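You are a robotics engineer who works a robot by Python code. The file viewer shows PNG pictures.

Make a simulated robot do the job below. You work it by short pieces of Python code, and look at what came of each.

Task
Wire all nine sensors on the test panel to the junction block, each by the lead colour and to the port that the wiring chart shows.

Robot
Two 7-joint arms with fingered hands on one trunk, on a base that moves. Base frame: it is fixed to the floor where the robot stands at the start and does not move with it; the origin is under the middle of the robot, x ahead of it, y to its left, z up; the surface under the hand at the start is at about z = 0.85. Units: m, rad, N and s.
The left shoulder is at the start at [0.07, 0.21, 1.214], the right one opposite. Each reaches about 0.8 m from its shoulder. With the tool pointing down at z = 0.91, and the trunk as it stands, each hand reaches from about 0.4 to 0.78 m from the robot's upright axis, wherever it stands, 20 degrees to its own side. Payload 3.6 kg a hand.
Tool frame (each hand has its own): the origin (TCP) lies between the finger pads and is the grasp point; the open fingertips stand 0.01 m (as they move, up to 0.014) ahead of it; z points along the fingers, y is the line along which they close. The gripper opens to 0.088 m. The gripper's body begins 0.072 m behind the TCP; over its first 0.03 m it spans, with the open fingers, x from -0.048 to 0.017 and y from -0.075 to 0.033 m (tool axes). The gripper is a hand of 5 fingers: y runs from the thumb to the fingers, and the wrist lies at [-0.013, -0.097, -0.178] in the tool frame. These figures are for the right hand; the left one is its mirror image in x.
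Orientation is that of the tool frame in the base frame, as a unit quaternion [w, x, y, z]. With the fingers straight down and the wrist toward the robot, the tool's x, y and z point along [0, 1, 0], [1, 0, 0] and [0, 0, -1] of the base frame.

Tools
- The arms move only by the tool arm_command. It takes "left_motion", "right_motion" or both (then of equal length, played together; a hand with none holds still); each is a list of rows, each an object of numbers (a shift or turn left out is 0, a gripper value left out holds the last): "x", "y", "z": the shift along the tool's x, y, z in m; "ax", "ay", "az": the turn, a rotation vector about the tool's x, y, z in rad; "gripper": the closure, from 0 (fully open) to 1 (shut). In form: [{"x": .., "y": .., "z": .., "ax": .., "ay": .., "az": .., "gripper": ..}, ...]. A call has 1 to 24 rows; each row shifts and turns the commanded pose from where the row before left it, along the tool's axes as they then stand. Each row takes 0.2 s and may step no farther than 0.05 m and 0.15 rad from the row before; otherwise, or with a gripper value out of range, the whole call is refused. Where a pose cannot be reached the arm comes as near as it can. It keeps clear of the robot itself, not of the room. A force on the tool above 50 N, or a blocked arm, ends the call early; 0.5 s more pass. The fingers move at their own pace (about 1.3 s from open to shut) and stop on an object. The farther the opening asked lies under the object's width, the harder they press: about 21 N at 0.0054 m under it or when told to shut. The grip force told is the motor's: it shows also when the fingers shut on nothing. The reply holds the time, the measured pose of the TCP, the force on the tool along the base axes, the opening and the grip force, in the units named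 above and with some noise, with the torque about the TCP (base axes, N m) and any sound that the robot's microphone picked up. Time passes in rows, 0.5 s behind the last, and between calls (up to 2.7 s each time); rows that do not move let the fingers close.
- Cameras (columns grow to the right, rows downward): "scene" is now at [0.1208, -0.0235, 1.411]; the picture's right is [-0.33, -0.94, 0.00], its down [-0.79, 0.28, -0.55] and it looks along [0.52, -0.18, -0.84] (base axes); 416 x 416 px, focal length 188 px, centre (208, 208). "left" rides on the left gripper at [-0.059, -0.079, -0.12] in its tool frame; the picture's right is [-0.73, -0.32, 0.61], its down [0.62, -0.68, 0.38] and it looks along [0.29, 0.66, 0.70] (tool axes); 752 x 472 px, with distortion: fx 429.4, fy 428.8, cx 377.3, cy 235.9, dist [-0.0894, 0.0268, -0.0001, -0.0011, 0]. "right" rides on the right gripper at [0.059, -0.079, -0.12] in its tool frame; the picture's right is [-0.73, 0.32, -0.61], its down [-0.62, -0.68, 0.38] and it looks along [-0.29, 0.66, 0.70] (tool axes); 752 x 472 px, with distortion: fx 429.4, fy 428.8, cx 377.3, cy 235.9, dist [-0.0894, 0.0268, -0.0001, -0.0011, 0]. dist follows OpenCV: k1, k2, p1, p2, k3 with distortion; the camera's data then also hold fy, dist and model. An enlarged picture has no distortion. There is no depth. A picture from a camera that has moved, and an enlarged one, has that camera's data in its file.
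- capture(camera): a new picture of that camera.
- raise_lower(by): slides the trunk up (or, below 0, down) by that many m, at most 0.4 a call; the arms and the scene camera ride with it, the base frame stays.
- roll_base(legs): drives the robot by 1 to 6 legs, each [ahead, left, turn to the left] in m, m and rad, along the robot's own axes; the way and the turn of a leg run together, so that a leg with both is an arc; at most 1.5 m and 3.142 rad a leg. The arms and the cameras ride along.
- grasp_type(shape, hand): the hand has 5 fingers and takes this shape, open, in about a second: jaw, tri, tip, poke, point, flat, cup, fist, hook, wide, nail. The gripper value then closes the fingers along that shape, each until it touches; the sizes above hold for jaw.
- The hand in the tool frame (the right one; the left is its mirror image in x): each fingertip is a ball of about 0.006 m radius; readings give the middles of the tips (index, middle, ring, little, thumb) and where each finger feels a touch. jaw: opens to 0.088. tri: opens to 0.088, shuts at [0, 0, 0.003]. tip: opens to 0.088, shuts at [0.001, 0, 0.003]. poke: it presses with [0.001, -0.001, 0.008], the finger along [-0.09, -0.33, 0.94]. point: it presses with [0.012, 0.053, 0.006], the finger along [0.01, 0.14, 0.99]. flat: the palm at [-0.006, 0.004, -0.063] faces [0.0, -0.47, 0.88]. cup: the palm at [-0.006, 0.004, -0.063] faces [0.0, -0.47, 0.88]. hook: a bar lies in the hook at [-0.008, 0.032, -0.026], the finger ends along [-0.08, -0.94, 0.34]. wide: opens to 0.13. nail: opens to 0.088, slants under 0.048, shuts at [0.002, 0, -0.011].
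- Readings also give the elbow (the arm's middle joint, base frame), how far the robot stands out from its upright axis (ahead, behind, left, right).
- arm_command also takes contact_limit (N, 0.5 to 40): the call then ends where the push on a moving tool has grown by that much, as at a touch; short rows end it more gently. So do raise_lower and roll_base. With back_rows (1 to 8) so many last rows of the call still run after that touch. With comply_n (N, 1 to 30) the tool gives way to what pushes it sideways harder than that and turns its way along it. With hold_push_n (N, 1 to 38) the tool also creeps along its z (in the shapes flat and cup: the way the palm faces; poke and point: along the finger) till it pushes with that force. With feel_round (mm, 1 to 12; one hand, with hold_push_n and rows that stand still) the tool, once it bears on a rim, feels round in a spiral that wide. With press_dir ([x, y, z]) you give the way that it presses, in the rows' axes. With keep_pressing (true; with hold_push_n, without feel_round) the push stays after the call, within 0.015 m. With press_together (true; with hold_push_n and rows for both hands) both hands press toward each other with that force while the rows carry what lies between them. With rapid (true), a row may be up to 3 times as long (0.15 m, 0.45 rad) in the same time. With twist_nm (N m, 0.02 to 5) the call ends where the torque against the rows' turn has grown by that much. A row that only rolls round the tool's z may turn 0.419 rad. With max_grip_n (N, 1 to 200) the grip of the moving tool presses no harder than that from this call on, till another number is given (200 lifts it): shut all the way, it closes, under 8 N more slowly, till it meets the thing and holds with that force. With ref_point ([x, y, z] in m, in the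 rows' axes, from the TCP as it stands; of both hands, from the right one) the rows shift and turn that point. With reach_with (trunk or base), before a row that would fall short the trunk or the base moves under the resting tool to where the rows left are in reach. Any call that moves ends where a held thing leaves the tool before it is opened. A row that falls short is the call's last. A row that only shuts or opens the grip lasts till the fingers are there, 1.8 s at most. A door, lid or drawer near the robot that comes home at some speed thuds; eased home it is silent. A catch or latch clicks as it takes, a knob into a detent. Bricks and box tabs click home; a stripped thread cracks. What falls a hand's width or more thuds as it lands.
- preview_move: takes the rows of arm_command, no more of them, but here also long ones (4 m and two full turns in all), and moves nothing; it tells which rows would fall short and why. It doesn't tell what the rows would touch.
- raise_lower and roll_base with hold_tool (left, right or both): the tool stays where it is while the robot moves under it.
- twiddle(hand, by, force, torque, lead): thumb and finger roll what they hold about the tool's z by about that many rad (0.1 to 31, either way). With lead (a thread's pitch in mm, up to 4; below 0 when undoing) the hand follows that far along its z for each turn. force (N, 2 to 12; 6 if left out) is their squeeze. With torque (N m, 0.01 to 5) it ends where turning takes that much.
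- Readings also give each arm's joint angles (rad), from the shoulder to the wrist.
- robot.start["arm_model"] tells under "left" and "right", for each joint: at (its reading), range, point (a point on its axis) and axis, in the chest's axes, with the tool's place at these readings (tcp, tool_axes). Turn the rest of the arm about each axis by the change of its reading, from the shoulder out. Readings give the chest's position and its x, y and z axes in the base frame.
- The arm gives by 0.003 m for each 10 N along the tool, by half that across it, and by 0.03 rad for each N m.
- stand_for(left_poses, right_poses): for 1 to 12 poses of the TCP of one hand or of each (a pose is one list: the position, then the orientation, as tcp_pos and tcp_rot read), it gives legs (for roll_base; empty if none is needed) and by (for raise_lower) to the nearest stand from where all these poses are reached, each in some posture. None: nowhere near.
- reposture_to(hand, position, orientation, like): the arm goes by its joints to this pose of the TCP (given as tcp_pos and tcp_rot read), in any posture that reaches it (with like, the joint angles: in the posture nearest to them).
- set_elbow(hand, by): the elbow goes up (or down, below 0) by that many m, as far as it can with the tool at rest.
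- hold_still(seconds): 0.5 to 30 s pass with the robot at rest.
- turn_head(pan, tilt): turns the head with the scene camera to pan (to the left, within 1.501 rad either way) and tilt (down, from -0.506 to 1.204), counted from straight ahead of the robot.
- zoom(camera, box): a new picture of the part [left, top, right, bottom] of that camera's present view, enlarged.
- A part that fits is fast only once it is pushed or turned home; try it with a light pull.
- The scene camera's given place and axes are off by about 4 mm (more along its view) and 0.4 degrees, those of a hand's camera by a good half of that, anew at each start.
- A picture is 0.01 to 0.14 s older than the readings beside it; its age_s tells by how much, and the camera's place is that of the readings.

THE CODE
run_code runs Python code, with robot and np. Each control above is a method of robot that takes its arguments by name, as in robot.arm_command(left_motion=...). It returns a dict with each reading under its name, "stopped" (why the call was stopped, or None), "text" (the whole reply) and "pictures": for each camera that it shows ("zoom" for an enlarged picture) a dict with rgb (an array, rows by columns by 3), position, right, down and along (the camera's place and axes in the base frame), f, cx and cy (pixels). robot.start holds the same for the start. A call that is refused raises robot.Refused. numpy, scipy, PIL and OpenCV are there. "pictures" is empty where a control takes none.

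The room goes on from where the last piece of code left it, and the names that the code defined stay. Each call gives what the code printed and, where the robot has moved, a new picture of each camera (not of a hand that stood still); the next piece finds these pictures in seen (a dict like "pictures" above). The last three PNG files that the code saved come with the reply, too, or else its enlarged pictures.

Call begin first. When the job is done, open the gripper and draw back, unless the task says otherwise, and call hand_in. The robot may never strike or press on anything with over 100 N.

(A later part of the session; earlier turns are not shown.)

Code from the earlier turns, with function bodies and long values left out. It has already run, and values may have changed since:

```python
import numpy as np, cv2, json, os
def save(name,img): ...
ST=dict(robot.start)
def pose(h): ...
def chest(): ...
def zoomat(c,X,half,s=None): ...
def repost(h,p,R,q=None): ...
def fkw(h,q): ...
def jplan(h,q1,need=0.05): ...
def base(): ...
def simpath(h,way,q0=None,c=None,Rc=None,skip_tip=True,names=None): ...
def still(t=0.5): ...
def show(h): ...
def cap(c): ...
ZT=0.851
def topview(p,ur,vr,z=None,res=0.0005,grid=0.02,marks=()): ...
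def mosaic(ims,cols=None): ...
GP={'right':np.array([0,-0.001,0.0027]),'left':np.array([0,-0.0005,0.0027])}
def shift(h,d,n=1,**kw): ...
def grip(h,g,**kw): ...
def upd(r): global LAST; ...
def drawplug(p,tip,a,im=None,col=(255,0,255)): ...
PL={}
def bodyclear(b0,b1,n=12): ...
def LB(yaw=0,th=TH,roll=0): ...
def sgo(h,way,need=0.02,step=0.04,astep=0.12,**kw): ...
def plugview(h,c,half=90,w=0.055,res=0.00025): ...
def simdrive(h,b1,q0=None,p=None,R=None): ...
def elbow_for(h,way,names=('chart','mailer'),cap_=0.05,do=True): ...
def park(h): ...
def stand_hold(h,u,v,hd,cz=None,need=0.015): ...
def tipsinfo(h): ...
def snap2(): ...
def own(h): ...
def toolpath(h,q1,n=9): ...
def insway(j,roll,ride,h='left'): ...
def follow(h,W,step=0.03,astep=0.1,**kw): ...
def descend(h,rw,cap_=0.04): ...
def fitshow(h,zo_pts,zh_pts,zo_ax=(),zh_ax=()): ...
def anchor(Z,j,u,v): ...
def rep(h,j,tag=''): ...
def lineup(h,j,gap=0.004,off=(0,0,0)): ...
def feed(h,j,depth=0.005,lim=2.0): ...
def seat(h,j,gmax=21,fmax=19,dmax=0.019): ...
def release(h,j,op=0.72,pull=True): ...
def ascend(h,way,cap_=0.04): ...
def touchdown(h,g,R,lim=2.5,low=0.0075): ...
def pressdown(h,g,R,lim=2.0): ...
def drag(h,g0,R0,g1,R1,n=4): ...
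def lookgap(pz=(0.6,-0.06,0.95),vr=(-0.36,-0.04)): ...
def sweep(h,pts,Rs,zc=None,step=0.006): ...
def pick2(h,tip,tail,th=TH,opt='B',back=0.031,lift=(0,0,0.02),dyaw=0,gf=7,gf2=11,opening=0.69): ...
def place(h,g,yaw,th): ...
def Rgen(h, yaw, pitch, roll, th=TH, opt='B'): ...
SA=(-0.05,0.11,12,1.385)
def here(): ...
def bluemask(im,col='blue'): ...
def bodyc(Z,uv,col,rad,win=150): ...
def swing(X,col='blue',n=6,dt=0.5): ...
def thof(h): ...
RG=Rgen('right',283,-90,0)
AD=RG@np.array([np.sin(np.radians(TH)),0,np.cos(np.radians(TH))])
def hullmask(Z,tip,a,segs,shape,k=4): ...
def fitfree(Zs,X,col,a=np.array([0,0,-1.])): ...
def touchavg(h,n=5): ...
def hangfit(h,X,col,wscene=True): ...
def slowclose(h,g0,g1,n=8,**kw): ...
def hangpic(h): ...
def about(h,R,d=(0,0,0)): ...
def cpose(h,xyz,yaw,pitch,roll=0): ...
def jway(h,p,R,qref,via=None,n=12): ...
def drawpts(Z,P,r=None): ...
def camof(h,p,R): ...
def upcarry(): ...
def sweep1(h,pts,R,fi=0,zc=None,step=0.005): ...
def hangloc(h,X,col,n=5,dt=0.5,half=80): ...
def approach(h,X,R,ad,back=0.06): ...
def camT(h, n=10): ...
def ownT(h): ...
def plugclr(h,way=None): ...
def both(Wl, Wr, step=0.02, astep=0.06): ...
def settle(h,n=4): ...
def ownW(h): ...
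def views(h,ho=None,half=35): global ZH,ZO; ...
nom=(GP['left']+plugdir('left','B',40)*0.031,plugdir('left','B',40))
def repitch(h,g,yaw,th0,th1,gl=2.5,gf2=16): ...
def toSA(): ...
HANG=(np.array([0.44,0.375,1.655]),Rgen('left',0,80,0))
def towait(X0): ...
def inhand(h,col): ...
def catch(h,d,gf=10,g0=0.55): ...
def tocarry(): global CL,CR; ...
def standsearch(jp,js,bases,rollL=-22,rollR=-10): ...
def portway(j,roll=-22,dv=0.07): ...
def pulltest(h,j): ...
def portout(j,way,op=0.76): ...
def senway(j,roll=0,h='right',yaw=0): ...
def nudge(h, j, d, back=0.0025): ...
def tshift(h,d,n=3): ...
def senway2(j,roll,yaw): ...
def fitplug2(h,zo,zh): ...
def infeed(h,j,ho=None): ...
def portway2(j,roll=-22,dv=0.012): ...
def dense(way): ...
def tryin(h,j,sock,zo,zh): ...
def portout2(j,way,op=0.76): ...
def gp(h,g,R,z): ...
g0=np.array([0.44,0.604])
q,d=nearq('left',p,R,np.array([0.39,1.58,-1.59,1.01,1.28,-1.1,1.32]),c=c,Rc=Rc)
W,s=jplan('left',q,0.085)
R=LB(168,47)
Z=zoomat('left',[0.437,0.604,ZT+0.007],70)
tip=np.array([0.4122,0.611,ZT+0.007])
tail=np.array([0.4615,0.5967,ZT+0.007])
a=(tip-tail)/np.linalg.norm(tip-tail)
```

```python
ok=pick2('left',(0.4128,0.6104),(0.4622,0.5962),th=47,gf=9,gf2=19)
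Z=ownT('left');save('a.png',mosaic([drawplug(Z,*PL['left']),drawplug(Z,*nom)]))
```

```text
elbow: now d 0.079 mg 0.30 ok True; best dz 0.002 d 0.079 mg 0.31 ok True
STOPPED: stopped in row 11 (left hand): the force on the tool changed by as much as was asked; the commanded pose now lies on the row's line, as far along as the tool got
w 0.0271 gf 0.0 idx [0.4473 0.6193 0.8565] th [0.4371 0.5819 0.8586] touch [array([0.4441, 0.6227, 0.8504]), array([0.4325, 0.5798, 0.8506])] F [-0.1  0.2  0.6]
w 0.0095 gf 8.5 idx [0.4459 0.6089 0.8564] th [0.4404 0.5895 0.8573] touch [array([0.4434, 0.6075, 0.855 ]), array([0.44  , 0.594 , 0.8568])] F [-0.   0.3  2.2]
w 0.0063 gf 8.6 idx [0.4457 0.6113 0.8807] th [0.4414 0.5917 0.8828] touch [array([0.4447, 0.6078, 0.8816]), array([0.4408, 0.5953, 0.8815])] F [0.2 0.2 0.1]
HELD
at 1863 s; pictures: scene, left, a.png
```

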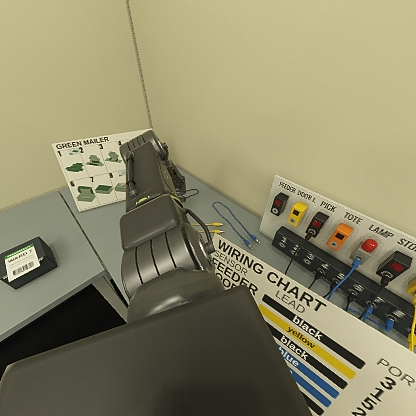

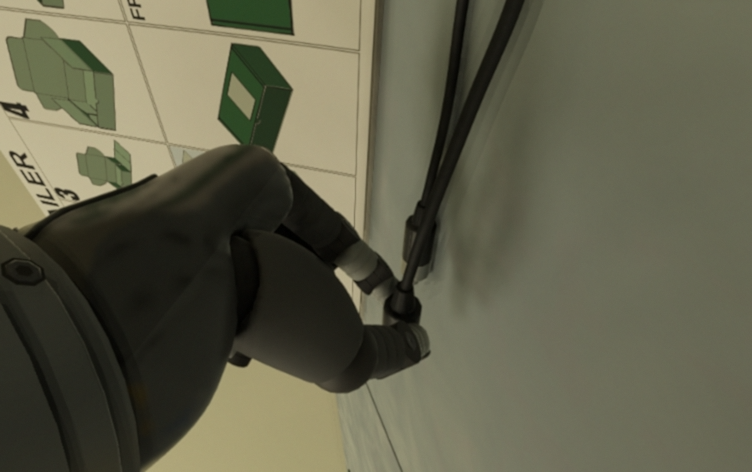

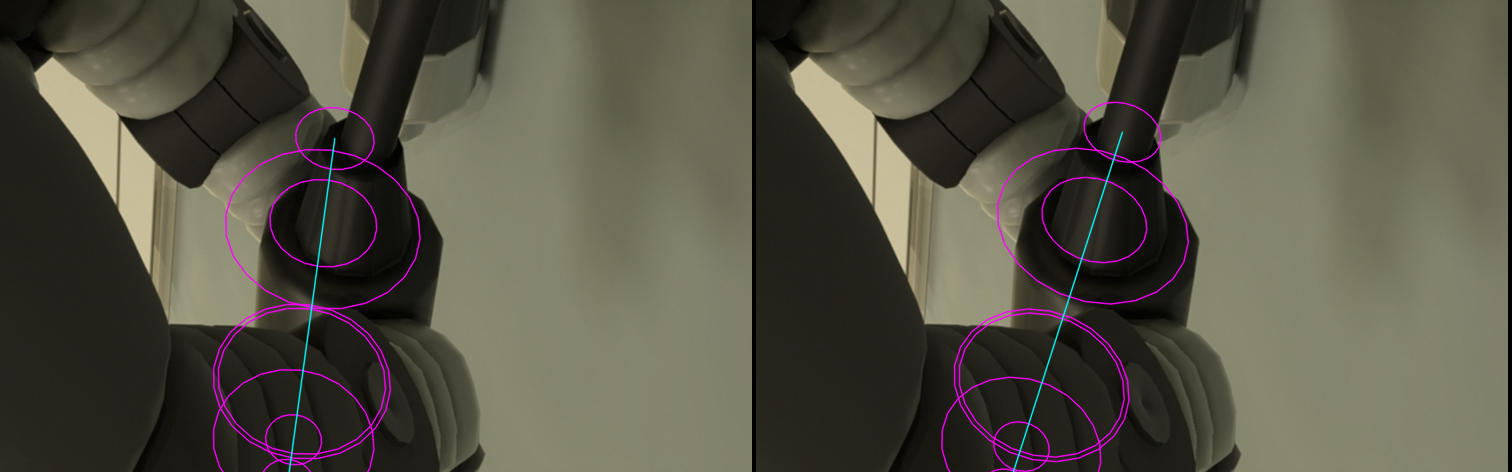

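```python
r=still(1);tipsinfo('left');print(r['text'][:1500])
r=upd(robot.arm_command(left_motion=[{'gripper':1.0},{},{},{},{}],max_grip_n=19));tipsinfo('left');print(LAST.get('left_touch'),ST['left_fingertips'])
e,a,dn=inhand('left','black')
```

```text
w 0.0063 gf 8.7 idx [0.4456 0.6113 0.8806] th [0.4413 0.5917 0.8827] touch [array([0.4442, 0.6089, 0.8807]), array([0.4422, 0.5952, 0.8818])] F [-0.   0.4 -0. ]
time_s: 1864.0
left_tcp_pos: [0.6822, 0.3099, 0.8844]
left_tcp_rot: [-0.369, 0.35, 0.846, 0.156]
left_force: [0.7, 0.5, -0.7]
left_mean force: [0.17, 0.37, -0.05]
left_wrist_torque: [0.04, -0.01, -0.02]
left_width: 0.0063
left_gripper_force: 8.7
left_shape: tip
left_fingertips: [[-0.0013, 0.0084, 0.0042], [0.0067, -0.0022, -0.0486], [0.0215, -0.0036, -0.0558], [0.0308, -0.0053, -0.0588], [-0.0006, -0.0116, 0.0018]]
left_touch: [[-0.0008, 0.0057, 0.0047], -, -, -, [-0.0012, -0.008, 0.0025]]
left_joint angles: [0.34, 1.689, -1.541, 1.175, 1.211, -1.077, 1.36]
left_elbow: [0.5105, 0.1258, 1.2381]
right_tcp_pos: [0.18, -0.6738, 1.1734]
right_tcp_rot: [0.397, 0.303, 0.854, -0.144]
right_force: [-0.3, -0.7, -0.3]
right_mean force: [0.13, 0.18, -0.2]
right_wrist_torque: [0.0, -0.03, 0.02]
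right_width: 0.0192
right_gripper_force: 0.0
right_shape: tip
right_fingertips: [[-0.0001, 0.0163, 0.0036], [-0.0067, -0.0033, -0.0397], [-0.0206, -0.0059, -0.0462], [-0.0298, -0.0073, -0.0518], [-0.0002, -0.0169, 0.0035]]
right_joint angles: [1.222, 1.248, -0.932, 1.951, 1.972, -0.932, -1.541]
right_elbow: [-0.2386, -0.5603, 1.2053]
trunk travel left (down, up): [-0.766, 0.174]
robot x, y, heading: [0.0504, -0.1238, -0.95]
stands out: [0.542, 0.267, 0.809, 0.565]
chest position: [0.0516, -0.1222, 1.2296]
chest axes: [[0.5864, -0.81, -0.0014], [0.81, 0.5864, -0.0009], [0.0015, -0.0006, 1.0]]
head pan, tilt: [1.248, 0.752]
w 0.0063 gf 8.6 idx [0.4457 0.6113 0.8806] th [0.4414 0.5917 0.8827] touch [array([0.4447, 0.6084, 0.8805]), array([0.4417, 0.5958, 0.8824])] F [ 0.  -0.2 -0.2]
[[-0.0013, 0.0053, 0.0044], None, None, None, [-0.0003, -0.0076, 0.0026]] [[-0.0013, 0.0084, 0.0042], [0.0067, -0.0022, -0.0486], [0.0215, -0.0036, -0.0558], [0.0308, -0.0053, -0.0588], [-0.0006, -0.0116, 0.0018]]
plug centre [-0.0362 -0.0726 -0.092 ] score 524
offset mm: along -94.9  y -72.1  outward -38.2
at 1865 s; pictures: scene, a.png
```

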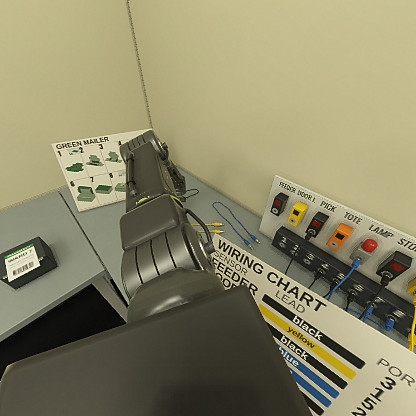

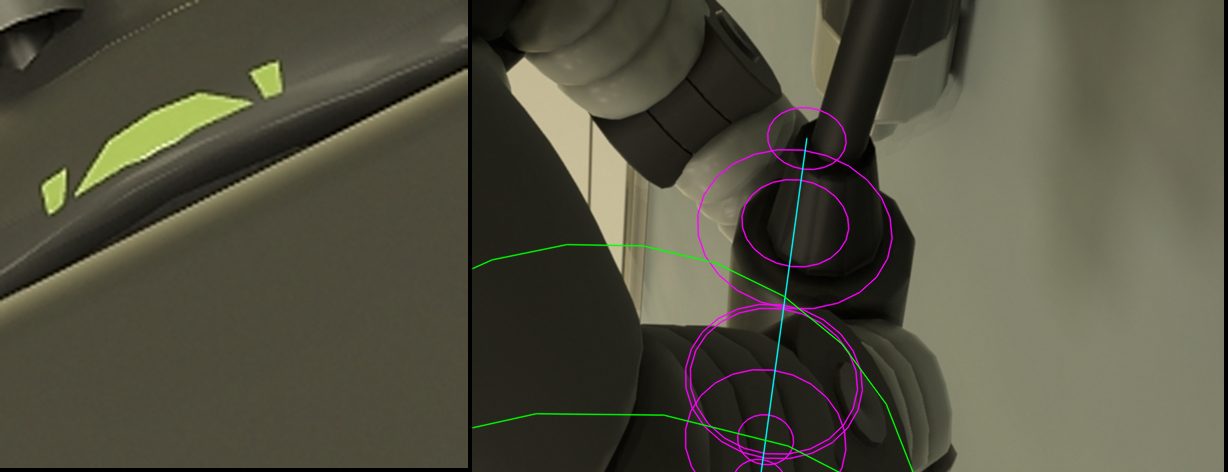

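```python
p,R=pose('left');g=(p+R@GP['left'])[:2];print(g)
low=touchdown('left',g,R,lim=2.0)
grip('left',0.72);still(1);tipsinfo('left')
shift('left',[0,0,-0.004],n=6,contact_limit=3);still();tipsinfo('left')
Z=ownT('left');Zw=ownW('left');save('a.png',mosaic([drawplug(Z,*PL['left']),topview(Zw,(0.41,0.47),(0.57,0.63),res=0.00013,grid=0.01)]))
```

```text
[0.4434 0.6027]
STOPPED: stopped in row 10 (left hand): the force on the tool changed by as much as was asked; the commanded pose now lies on the row's line, as far along as the tool got
w 0.0051 gf 12.7 idx [0.4445 0.6108 0.8582] th [0.4393 0.5917 0.8592] touch [array([0.4435, 0.6093, 0.8571]), array([0.4404, 0.5959, 0.8594])] F [-0.4  0.6  2.5]
w 0.0242 gf 0.0 idx [0.4474 0.6203 0.8593] th [0.4369 0.585  0.8598] touch [None, None] F [0.2 0.  0.1]
STOPPED: stopped in row 6 (left hand): the force on the tool changed by as much as was asked; the commanded pose now lies on the row's line, as far along as the tool got
w 0.0252 gf 0.1 idx [0.4465 0.6216 0.8562] th [0.4364 0.5861 0.8573] touch [array([0.4439, 0.6247, 0.8486]), array([0.432 , 0.5839, 0.8493])] F [-0.4  0.   1.6]
at 1875 s; pictures: scene, left, a.png
```

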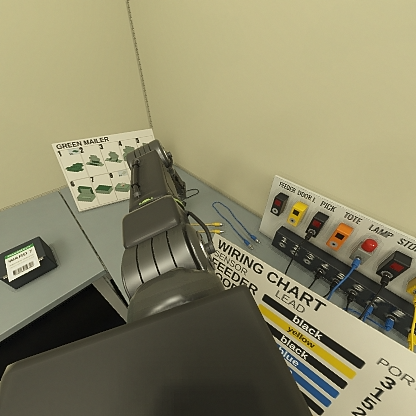

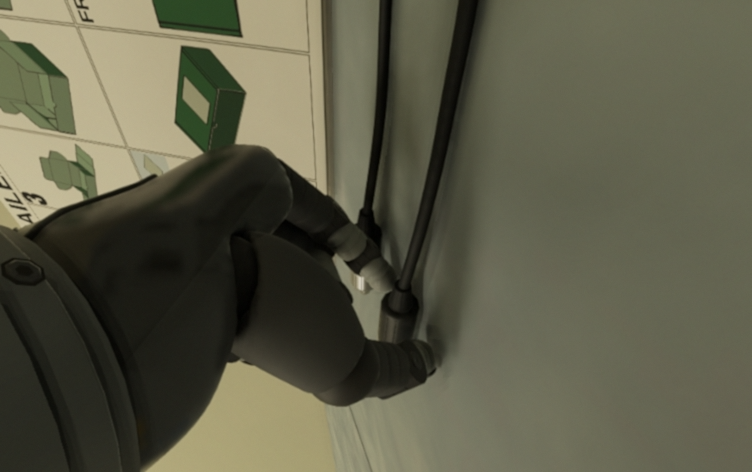

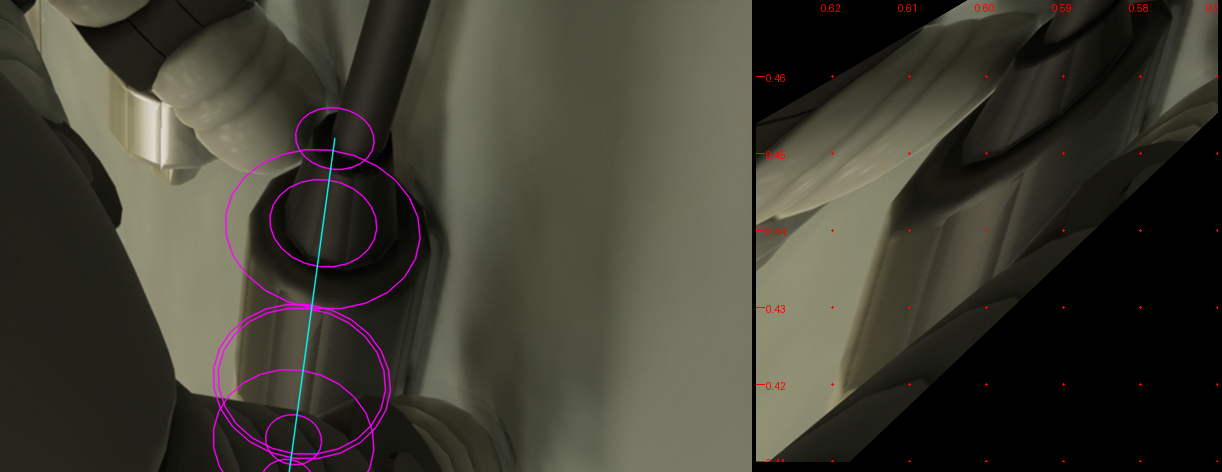

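```python
h='left'
upd(robot.arm_command(left_motion=[{'gripper':1.0},{},{},{}],max_grip_n=9));tipsinfo(h);Z0=ownT(h)
upd(robot.arm_command(left_motion=[{'gripper':1.0},{},{}],max_grip_n=13));tipsinfo(h)
shift(h,[0,0,0.006],n=4);still();tipsinfo(h);Z1=ownT(h)
upd(robot.arm_command(left_motion=[{'gripper':1.0},{},{}],max_grip_n=16));tipsinfo(h)
shift(h,[0,0,0.015],n=3);still();tipsinfo(h);Z2=ownT(h)
print(LAST.get('left_touch'),ST['left_fingertips'])
save('a.png',mosaic([drawplug(Z,*PL[h]) for Z in(Z0,Z2)]))
```

```text
w 0.0088 gf 9.2 idx [0.4439 0.6148 0.855 ] th [0.4388 0.5938 0.8579] touch [array([0.442 , 0.6125, 0.8544]), array([0.4395, 0.5978, 0.8569])] F [0.3 0.5 2.3]
w 0.0073 gf 12.7 idx [0.4446 0.614  0.8575] th [0.4402 0.593  0.8584] touch [array([0.4436, 0.6107, 0.8563]), array([0.4413, 0.5974, 0.8592])] F [-0.4  0.1  3. ]
w 0.0070 gf 5.7 idx [0.4455 0.6141 0.8593] th [0.4396 0.592  0.8601] touch [array([0.4442, 0.6103, 0.8599]), array([0.4407, 0.5968, 0.862 ])] F [-0.2  0.3 -0.1]
w 0.0076 gf 7.1 idx [0.4455 0.6141 0.8592] th [0.4393 0.5934 0.8631] touch [array([0.4442, 0.6104, 0.8603]), array([0.4418, 0.597 , 0.8629])] F [ 0.3 -0.1  0.1]
w 0.0076 gf 7.1 idx [0.446  0.6139 0.8756] th [0.4397 0.5932 0.8795] touch [array([0.4455, 0.6095, 0.8762]), array([0.4423, 0.5972, 0.8786])] F [-0.   0.3 -0.3]
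[[-0.0018, 0.0062, 0.0034], None, None, None, [-0.0002, -0.0065, 0.0015]] [[-0.0017, 0.0105, 0.0044], [0.0074, -0.0024, -0.0493], [0.0206, -0.0032, -0.0551], [0.0308, -0.0052, -0.0603], [0.0014, -0.0111, 0.0019]]
at 1882 s; pictures: scene, left, a.png
```

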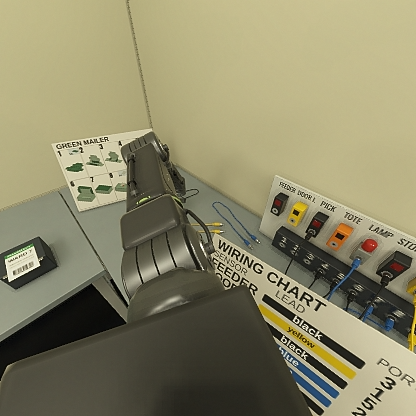

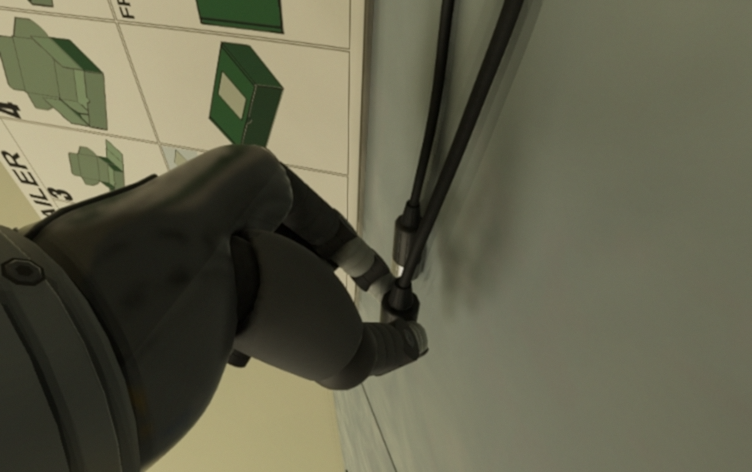

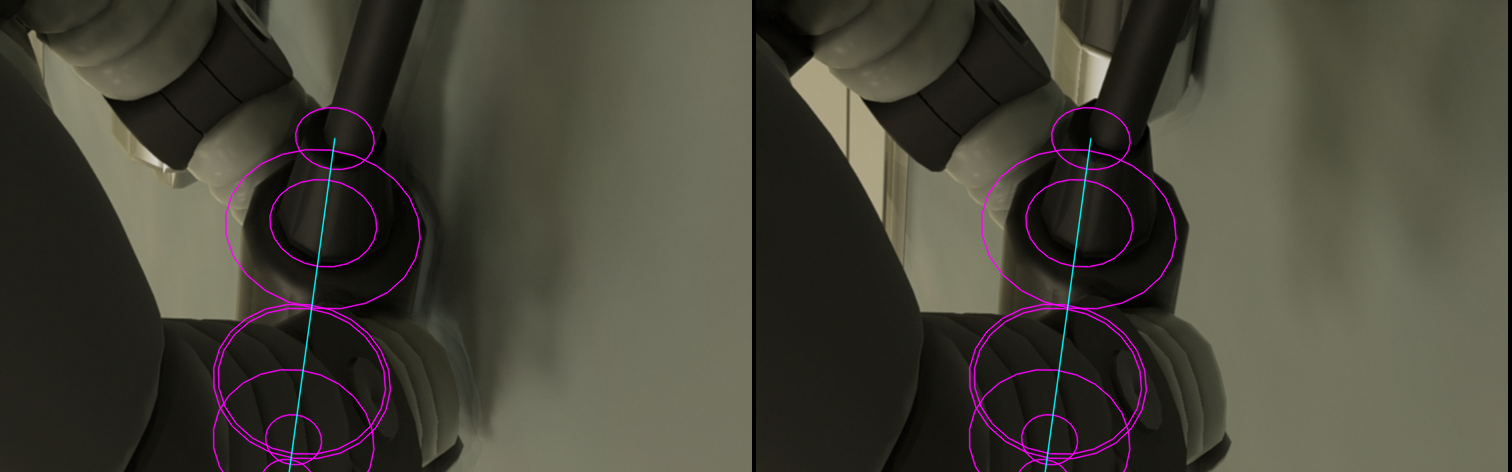

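```python
for g in(10,13,16,19):
    r=upd(robot.arm_command(left_motion=[{'gripper':1.0},{},{},{}],max_grip_n=g));tipsinfo(h)
print(r['text'][:300]);print(LAST.get('left_touch'),ST['left_fingertips'])
save('a.png',mosaic([drawplug(Z,*PL[h]) for Z in(Z2,ownT(h))]))
```

```text
w 0.0087 gf 5.0 idx [0.4458 0.614  0.8756] th [0.4405 0.5921 0.8789] touch [array([0.4447, 0.6095, 0.8773]), array([0.4412, 0.5971, 0.8789])] F [-0.   0.1 -0.2]
w 0.0087 gf 6.0 idx [0.4458 0.614  0.8756] th [0.4403 0.5927 0.8794] touch [array([0.4455, 0.6108, 0.8762]), array([0.4416, 0.5969, 0.8792])] F [ 0.2 -0.2  0. ]
w 0.0077 gf 7.3 idx [0.4458 0.614  0.8756] th [0.4403 0.5927 0.8794] touch [array([0.444 , 0.6095, 0.8777]), array([0.4416, 0.5965, 0.878 ])] F [ 0.3 -0.3 -0.5]
w 0.0067 gf 8.9 idx [0.4452 0.6137 0.877 ] th [0.4403 0.5927 0.8794] touch [array([0.4447, 0.6106, 0.8763]), array([0.4422, 0.5975, 0.8775])] F [ 0.4  0.  -0.2]
time_s: 1886.2
left_tcp_pos: [0.6821, 0.3108, 0.8798]
left_tcp_rot: [-0.369, 0.351, 0.846, 0.156]
left_force: [-0.7, -0.9, -1.1]
left_mean force: [0.34, -0.16, -0.24]
left_wrist_torque: [0.04, 0.03, -0.01]
left_width: 0.0067
left_gripper_force: 8.9
left_shape: tip
left_fingertips: [[-0.0004, 0.0101,
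[[-0.0011, 0.0069, 0.004], None, None, None, [-0.001, -0.0063, 0.0022]] [[-0.0004, 0.0101, 0.0038], [0.0066, -0.0018, -0.0488], [0.0209, -0.0021, -0.0549], [0.031, -0.0048, -0.0598], [0.0007, -0.0114, 0.0013]]
at 1886 s; pictures: scene, a.png
```

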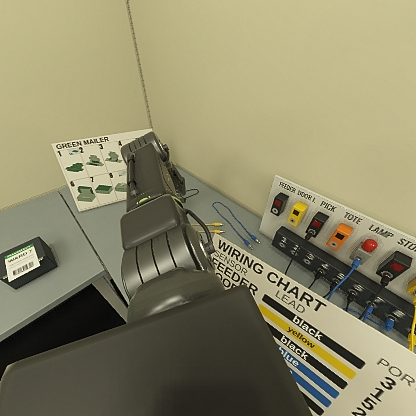

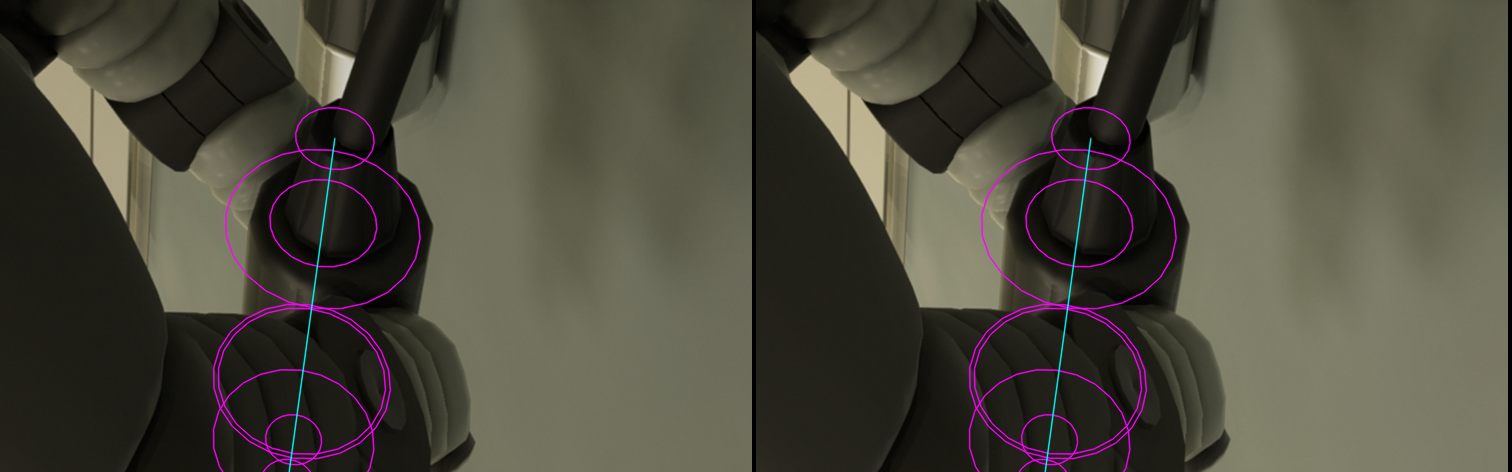

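```python
def G(g,yaw,pitch,roll=0,h='left'):
    R=Rgen(h,yaw,pitch,roll);return (np.array(g,float)-R@GP[h],R)
way=[G((0.443,0.60,0.92),160,10),G((0.45,0.58,0.96),130,15),G((0.47,0.55,1.0),95,22),G((0.49,0.53,1.03),70,27)]
for i in range(1,5): print(simpath('left',way[:i],skip_tip=False))
elbow_for('left',way,do=False)
```

```text
{'err': np.float64(0.0002), 'mg': 0.29, 'cl': {'bench': 0.037}, 'q': array([ 0.3372,  1.7945, -1.4936,  1.3098,  1.14  , -1.1286,  1.3285]), 'mincl': 0.037}
{'err': np.float64(0.0002), 'mg': 0.29, 'cl': {'bench': 0.037}, 'q': array([ 0.2761,  2.0294, -1.5452,  1.7744,  0.5853, -1.0101,  1.5268]), 'mincl': 0.037}
{'err': np.float64(0.0002), 'mg': 0.29, 'cl': {'bench': 0.037}, 'q': array([ 0.2879,  2.1915, -1.7291,  2.042 , -0.2247, -1.0234,  1.7436]), 'mincl': 0.037}
{'err': np.float64(0.0002), 'mg': 0.29, 'cl': {'bench': 0.037}, 'q': array([ 0.3237,  2.2616, -1.8836,  2.0372, -0.8389, -1.0708,  1.9078]), 'mincl': 0.037}
elbow: now d 0.088 mg 0.29 ok True; best dz 0.001 d 0.088 mg 0.29 ok True
at 1886 s; pictures: none, as the robot has not moved
```

```python
follow('left',way,step=0.008,astep=0.06);tipsinfo('left')
S=cap('scene');Z=ownT('left');zs=zoomat('scene',[0.55,0.55,0.92],70,S)
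save('a.png',mosaic([zs['rgb'],drawplug(Z,*nom)]))
```

```text
left at [0.4884 0.5271 1.0307] err 0.0013
   q [ 0.342  2.271 -1.899  2.039 -0.852 -1.061  1.908] clr {}
w 0.0074 gf 8.2 idx [0.499  0.5268 1.0288] th [0.4784 0.5322 1.03  ] touch [array([0.496 , 0.5272, 1.0286]), array([0.4826, 0.5317, 1.0306])] F [ 0.4  0.  -0.2]
at 1894 s; pictures: scene, left, a.png
```

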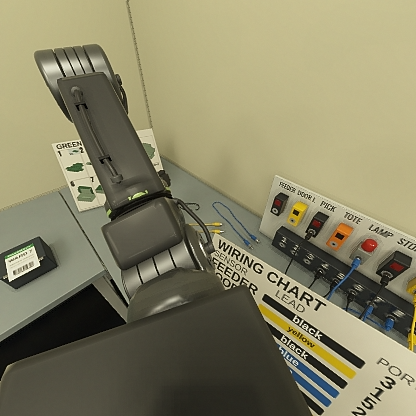

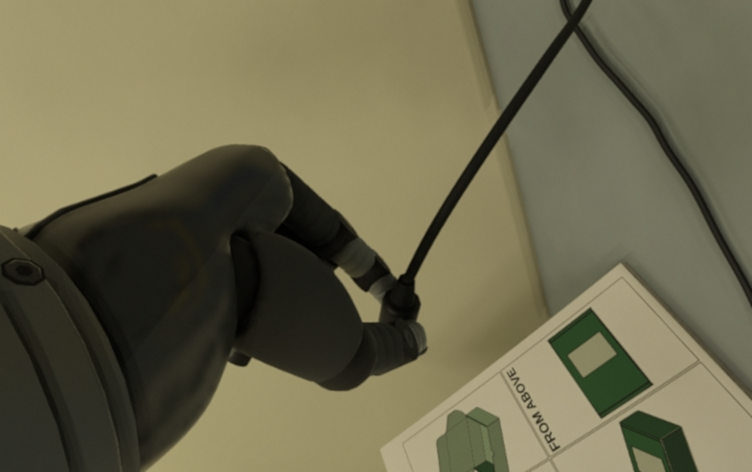

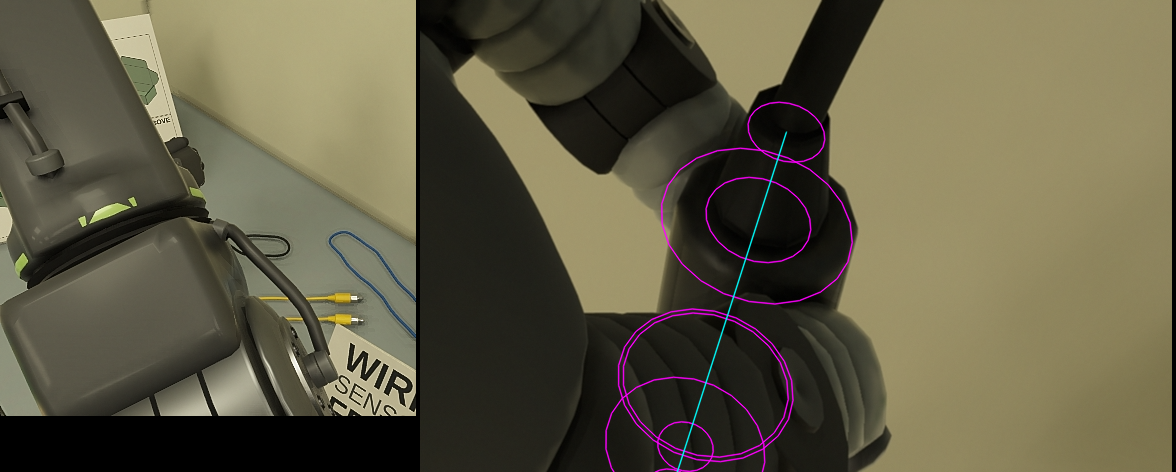

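```python
upd(robot.raise_lower(by=float(1.385-chest()[0][2]),hold_tool='left'));show('left')
w=[G((0.49,0.53,1.10),60,35)];print(simpath('left',w));follow('left',w,step=0.01,astep=0.05)
print(simdrive('left',np.array([0.104,-0.084,12,1.385]))[:3],simdrive('left',np.array(SA))[:3])
print(bodyclear(np.r_[base(),1.385],np.r_[base()[:2],12,1.385]),bodyclear(np.r_[base()[:2],12,1.385],SA))
```

```text
q [ 0.407  1.731 -2.107  1.698 -0.712 -1.314  1.936] clr {}
{'err': np.float64(0.0001), 'mg': 0.03, 'cl': {}, 'q': array([ 0.498 ,  1.9021, -2.186 ,  1.774 , -0.96  , -1.3837,  1.8548]), 'mincl': 0.165}
left at [0.4884 0.5269 1.1003] err 0.0010
   q [ 0.454  1.901 -2.166  1.787 -0.951 -1.41   1.869] clr {}
(array([ 0.7563,  1.4963, -1.4895,  1.7921, -0.8769, -0.6956,  1.0359]), 0.243, np.float64(0.0001)) (array([ 0.9351,  0.9041, -1.4748,  1.7517, -0.4119, -1.046 ,  0.4147]), 0.243, np.float64(0.0001))
{'left': (0.204, 'bench'), 'right': (0.104, 'wall')} {'left': (0.204, 'side'), 'right': (0.104, 'wall')}
at 1900 s; pictures: scene, right, left
```

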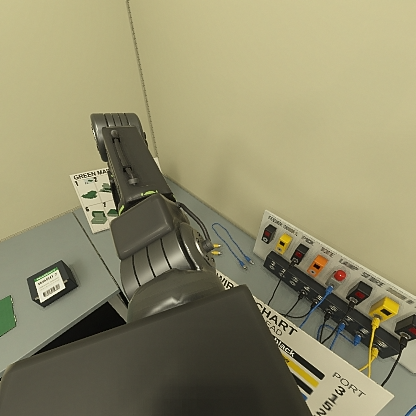

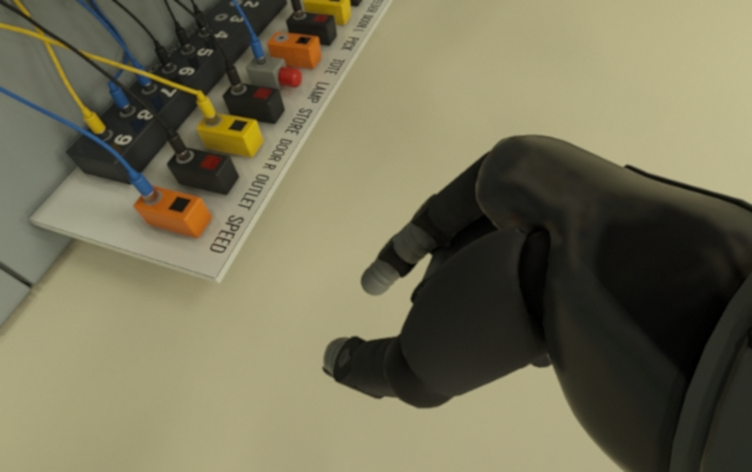

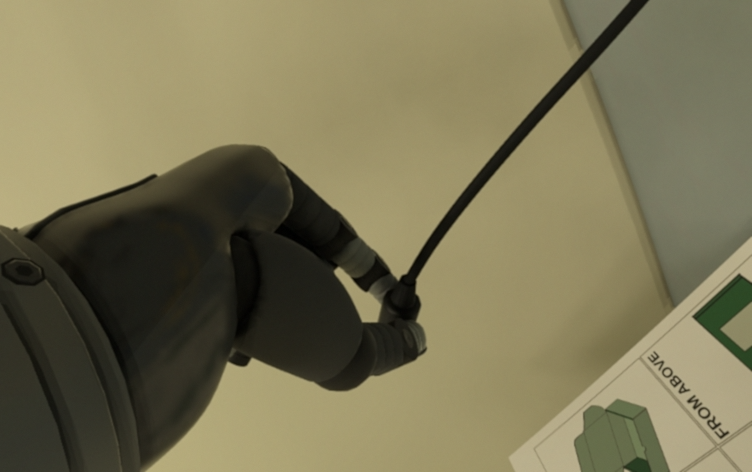

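```python
stand_hold('left',*SA);tipsinfo('left')
upd(robot.turn_head(pan=0.5,tilt=0.7))
way=[G((0.48,0.50,1.20),40,40),G((0.47,0.46,1.30),20,55),G((0.46,0.43,1.39),8,68)]
for i in range(1,4): print(simpath('left',way[:i],skip_tip=False))
print(simpath('left',way+[HANG]))
```

```text
hold sim [ 0.9147  0.9026 -1.4476  1.7516 -0.4154 -1.0406  0.4007] cl 0.243 err 0.0001 mg 0.03 arms 0.301
base [-0.054   0.1185 12.3696] chest [-0.0512  0.1158  1.3869]
   q [ 0.906  0.894 -1.431  1.759 -0.415 -1.042  0.382] clr {}
w 0.0078 gf 8.0 idx [0.4968 0.5292 1.0981] th [0.4785 0.5386 1.0991] touch [array([0.4947, 0.5305, 1.0978]), array([0.4822, 0.5368, 1.1   ])] F [ 0.4  0.  -0.2]
{'err': np.float64(0.0), 'mg': 0.41, 'cl': {}, 'q': array([ 1.0498,  1.1166, -1.4315,  2.0177, -0.3609, -0.7371,  0.2474]), 'mincl': 0.218}
{'err': np.float64(0.0001), 'mg': 0.41, 'cl': {}, 'q': array([ 1.0489,  1.2475, -1.2833,  2.1036, -0.7142, -0.3673,  0.4208]), 'mincl': 0.218}
{'err': np.float64(0.0002), 'mg': 0.4, 'cl': {}, 'q': array([ 0.7696,  1.1912, -0.7772,  2.099 , -1.496 , -0.0944,  1.077 ]), 'mincl': 0.218}
{'err': np.float64(0.0002), 'mg': 0.4, 'cl': {}, 'q': array([ 1.9102,  1.0907, -1.351 ,  1.9269, -0.8075,  0.0114,  0.8288]), 'mincl': 0.218}
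at 1912 s; pictures: scene, right, left
```

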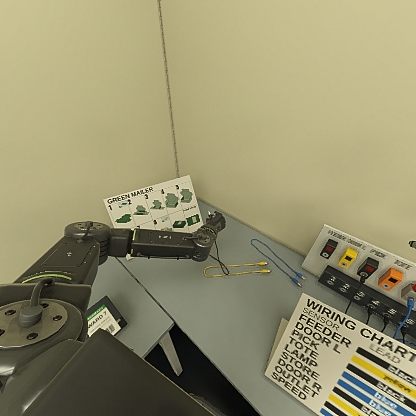

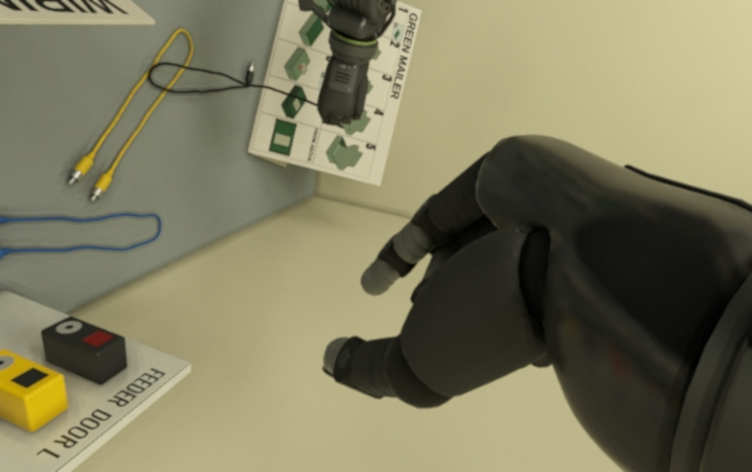

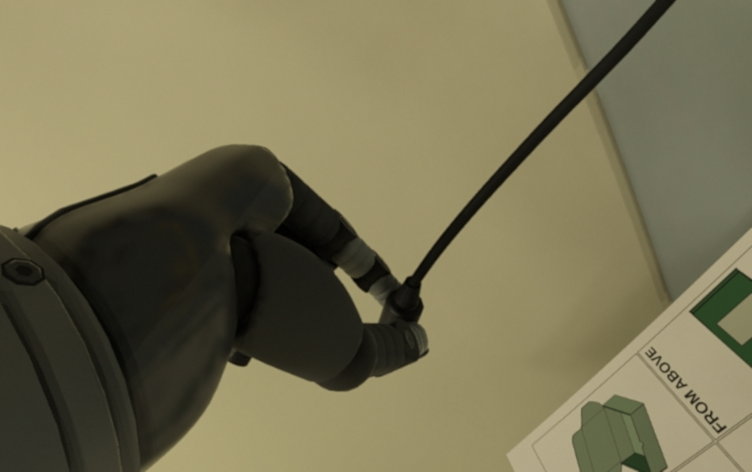

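```python
way=[G((0.485,0.52,1.15),50,50),G((0.475,0.49,1.24),30,60),G((0.47,0.46,1.31),15,66)]
print(simpath('left',way));follow('left',way,step=0.008,astep=0.05);tipsinfo('left')
S=cap('scene');Z=ownT('left');zs=zoomat('scene',[0.47,0.47,1.0],80,S)
save('a.png',mosaic([zs['rgb'],drawplug(Z,*nom)]));r=cap('right');save('b.png',r['rgb'])
```

```text
{'err': np.float64(0.0001), 'mg': 0.39, 'cl': {}, 'q': array([ 1.0521,  1.2429, -1.3502,  2.0149, -1.4634, -0.4251,  1.0222]), 'mincl': 0.206}
left at [0.4677 0.4599 1.3095] err 0.0011
   q [ 1.033  1.253 -1.321  2.032 -1.438 -0.417  0.995] clr {}
w 0.0074 gf 8.5 idx [0.4747 0.4507 1.3113] th [0.4668 0.4719 1.31  ] touch [array([0.4731, 0.4546, 1.3107]), array([0.4678, 0.4664, 1.3105])] F [ 0.4  0.  -0.2]
at 1919 s; pictures: scene, left, a.png, b.png
```

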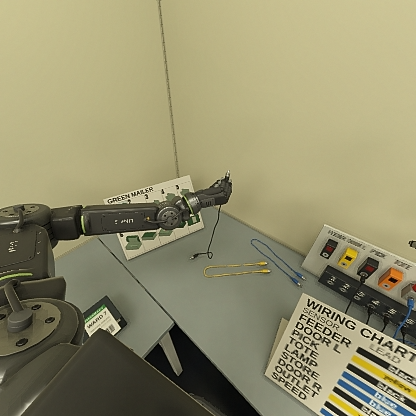

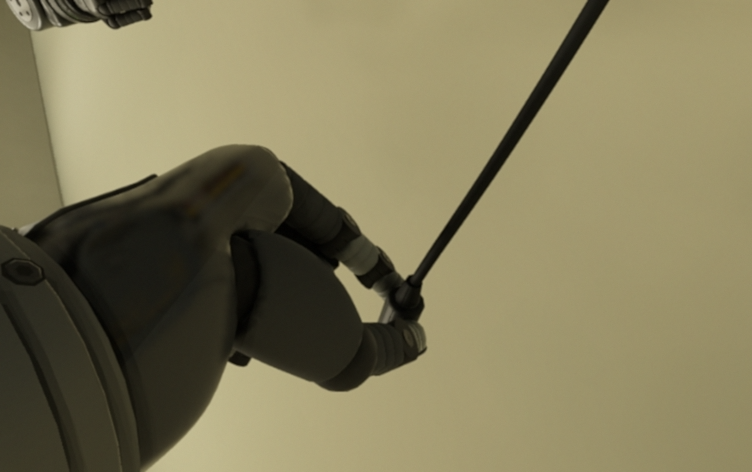

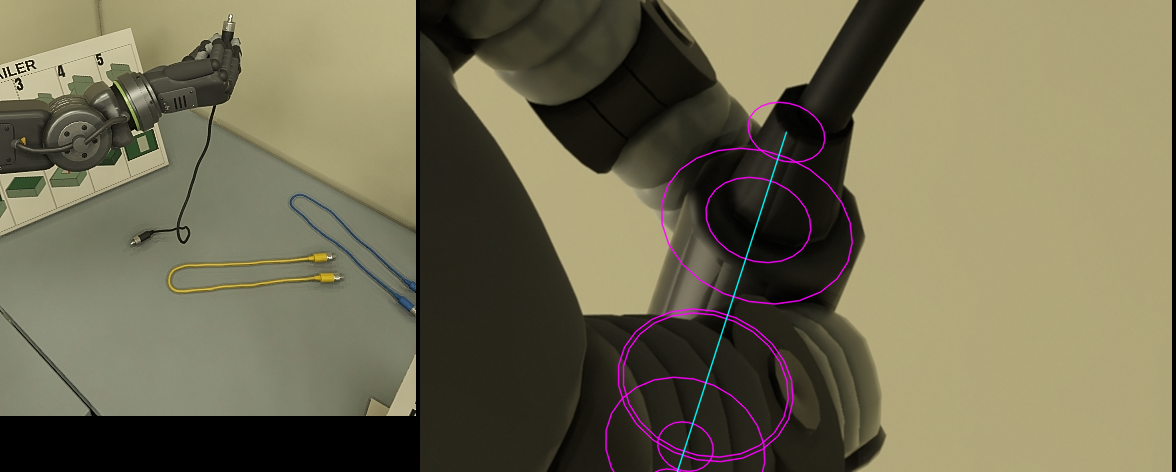

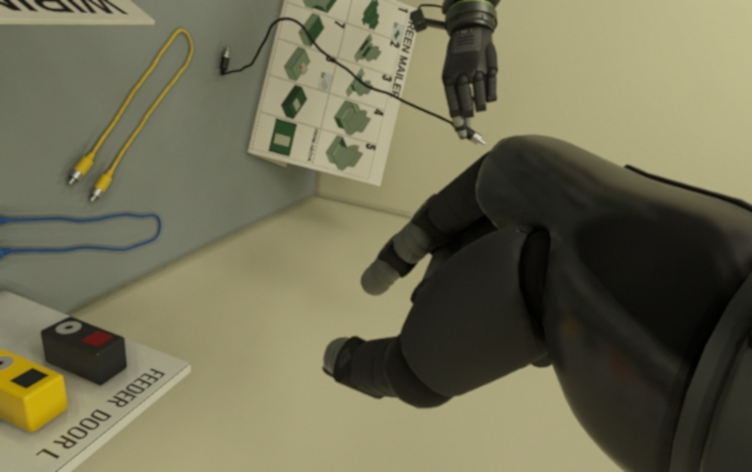

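```python
way=[G((0.46,0.52,1.38),15,72),G((0.45,0.53,1.41),15,74)]
print(simpath('left',way));follow('left',way,step=0.008,astep=0.05)
follow('left',[G((0.45,0.53,1.48),15,76)],step=0.004,astep=0.05);still(2)
S=cap('scene');zs=zoomat('scene',[0.45,0.53,1.0],80,S)
print(simpath('left',[HANG]))
follow('left',[HANG],step=0.007,astep=0.04);tipsinfo('left')
upd(robot.turn_head(pan=0.35,tilt=0.6))
save('a.png',mosaic([zs['rgb'],drawplug(ownT('left'),*nom)]))
```

```text
{'err': np.float64(0.0001), 'mg': 0.49, 'cl': {}, 'q': array([ 1.1945,  1.4097, -1.2826,  1.9563, -1.9181, -0.3999,  1.5849]), 'mincl': 0.282}
left at [0.4468 0.5295 1.4099] err 0.0015
   q [ 1.176  1.424 -1.255  1.97  -1.911 -0.396  1.588] clr {}
left at [0.4483 0.528  1.4783] err 0.0012
   q [ 1.316  1.414 -1.197  1.962 -2.026 -0.255  1.78 ] clr {}
{'err': np.float64(0.0002), 'mg': 0.51, 'cl': {}, 'q': array([ 1.9491,  1.0913, -1.3998,  1.926 , -2.0472, -0.0123,  2.0801]), 'mincl': 0.326}
left at [0.4397 0.3751 1.6543] err 0.0008
   q [ 1.939  1.101 -1.375  1.943 -1.936 -0.002  1.96 ] clr {}
w 0.0063 gf 8.6 idx [0.4439 0.366  1.6556] th [0.4419 0.3862 1.6568] touch [array([0.4441, 0.3695, 1.6561]), array([0.4426, 0.3821, 1.6559])] F [-0.  -0.1 -0.4]
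at 1940 s; pictures: scene, left, a.png
```

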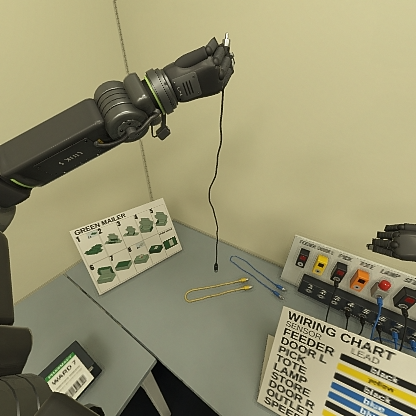

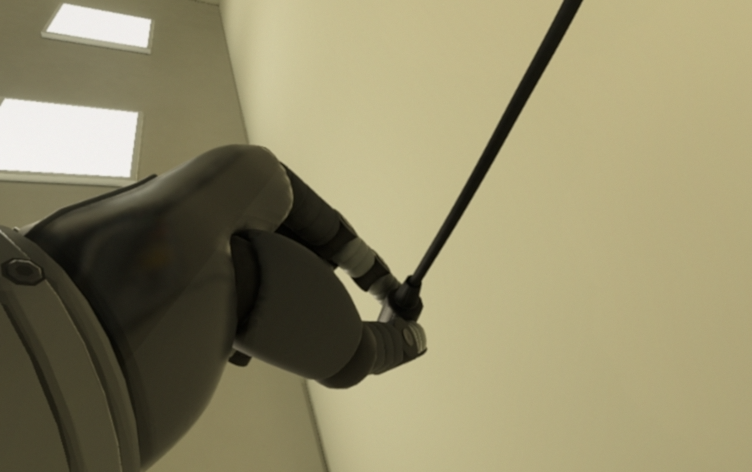

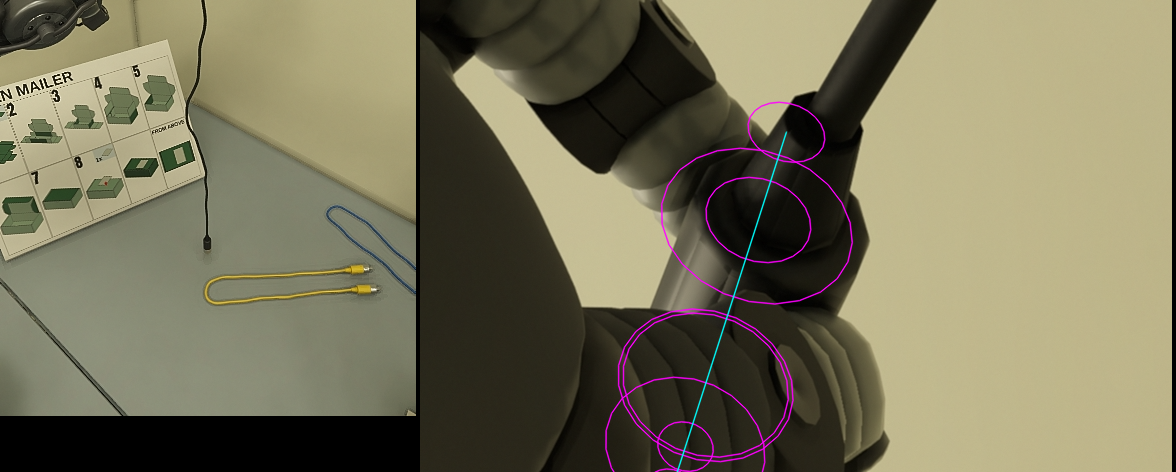

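```python
X0=np.array([0.435,0.378,1.09]);towait(X0);still(12);X1=hangloc('right',X0,'black')
```

```text
right at [0.4497 0.3168 1.1923] q [0.908, 0.407, -1.054, 1.85, 0.607, -0.948, 1.557]
right at [0.4513 0.3182 1.0933] err 0.0021 0.007 F [ 0.6611 -0.7765 -0.3   ] elbow [ 0.2828 -0.1199  1.1798]
   q [ 0.75   0.393 -1.114  1.693  0.485 -0.714  1.515] clr {'chart': (0.022, 30)}
mean [0.4413 0.373  1.0874] range mm [0.2 0.2 0.3]
at 1960 s; pictures: scene, right, a.png
```

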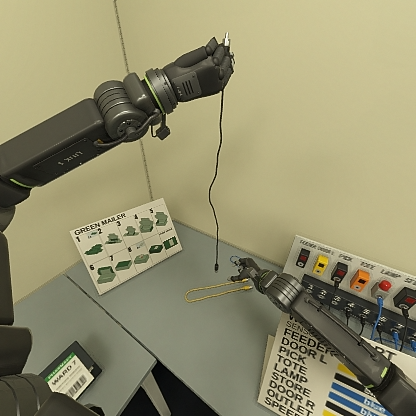

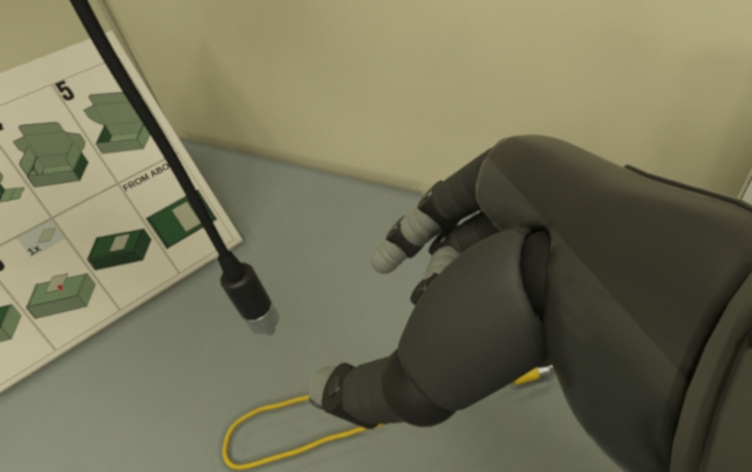

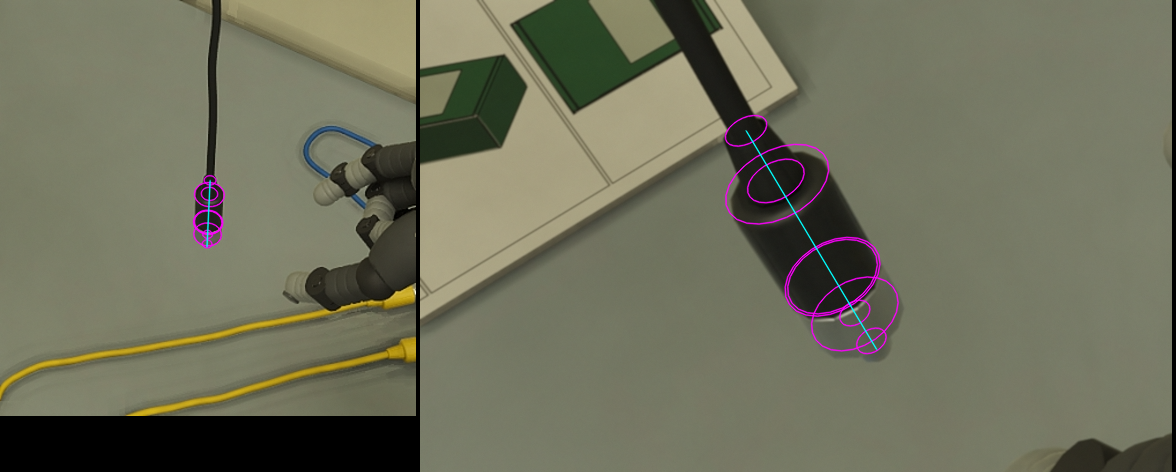

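```python
pg=approach('right',X1,RG,AD);e,a,dn=inhand('right','black')
```

```text
right at [0.4494 0.3355 1.0901] err 0.0015 0.007 F [ 0.117  -0.6215 -0.4   ] elbow [ 0.2796 -0.1042  1.1765]
   q [ 0.745  0.333 -1.114  1.649  0.438 -0.726  1.524] clr {'chart': (0.032, 14)}
w 0.0430 gf 0.0 idx [0.4688 0.3795 1.0873] th [0.4138 0.3665 1.0887] touch [None, None] F [-0.2 -0.3  0.2]
plug centre [-0.001  -0.0021  0.005 ] score 323
offset mm: along 1.2  y -1.1  outward 1.1
at 1965 s; pictures: scene, right, a.png
```

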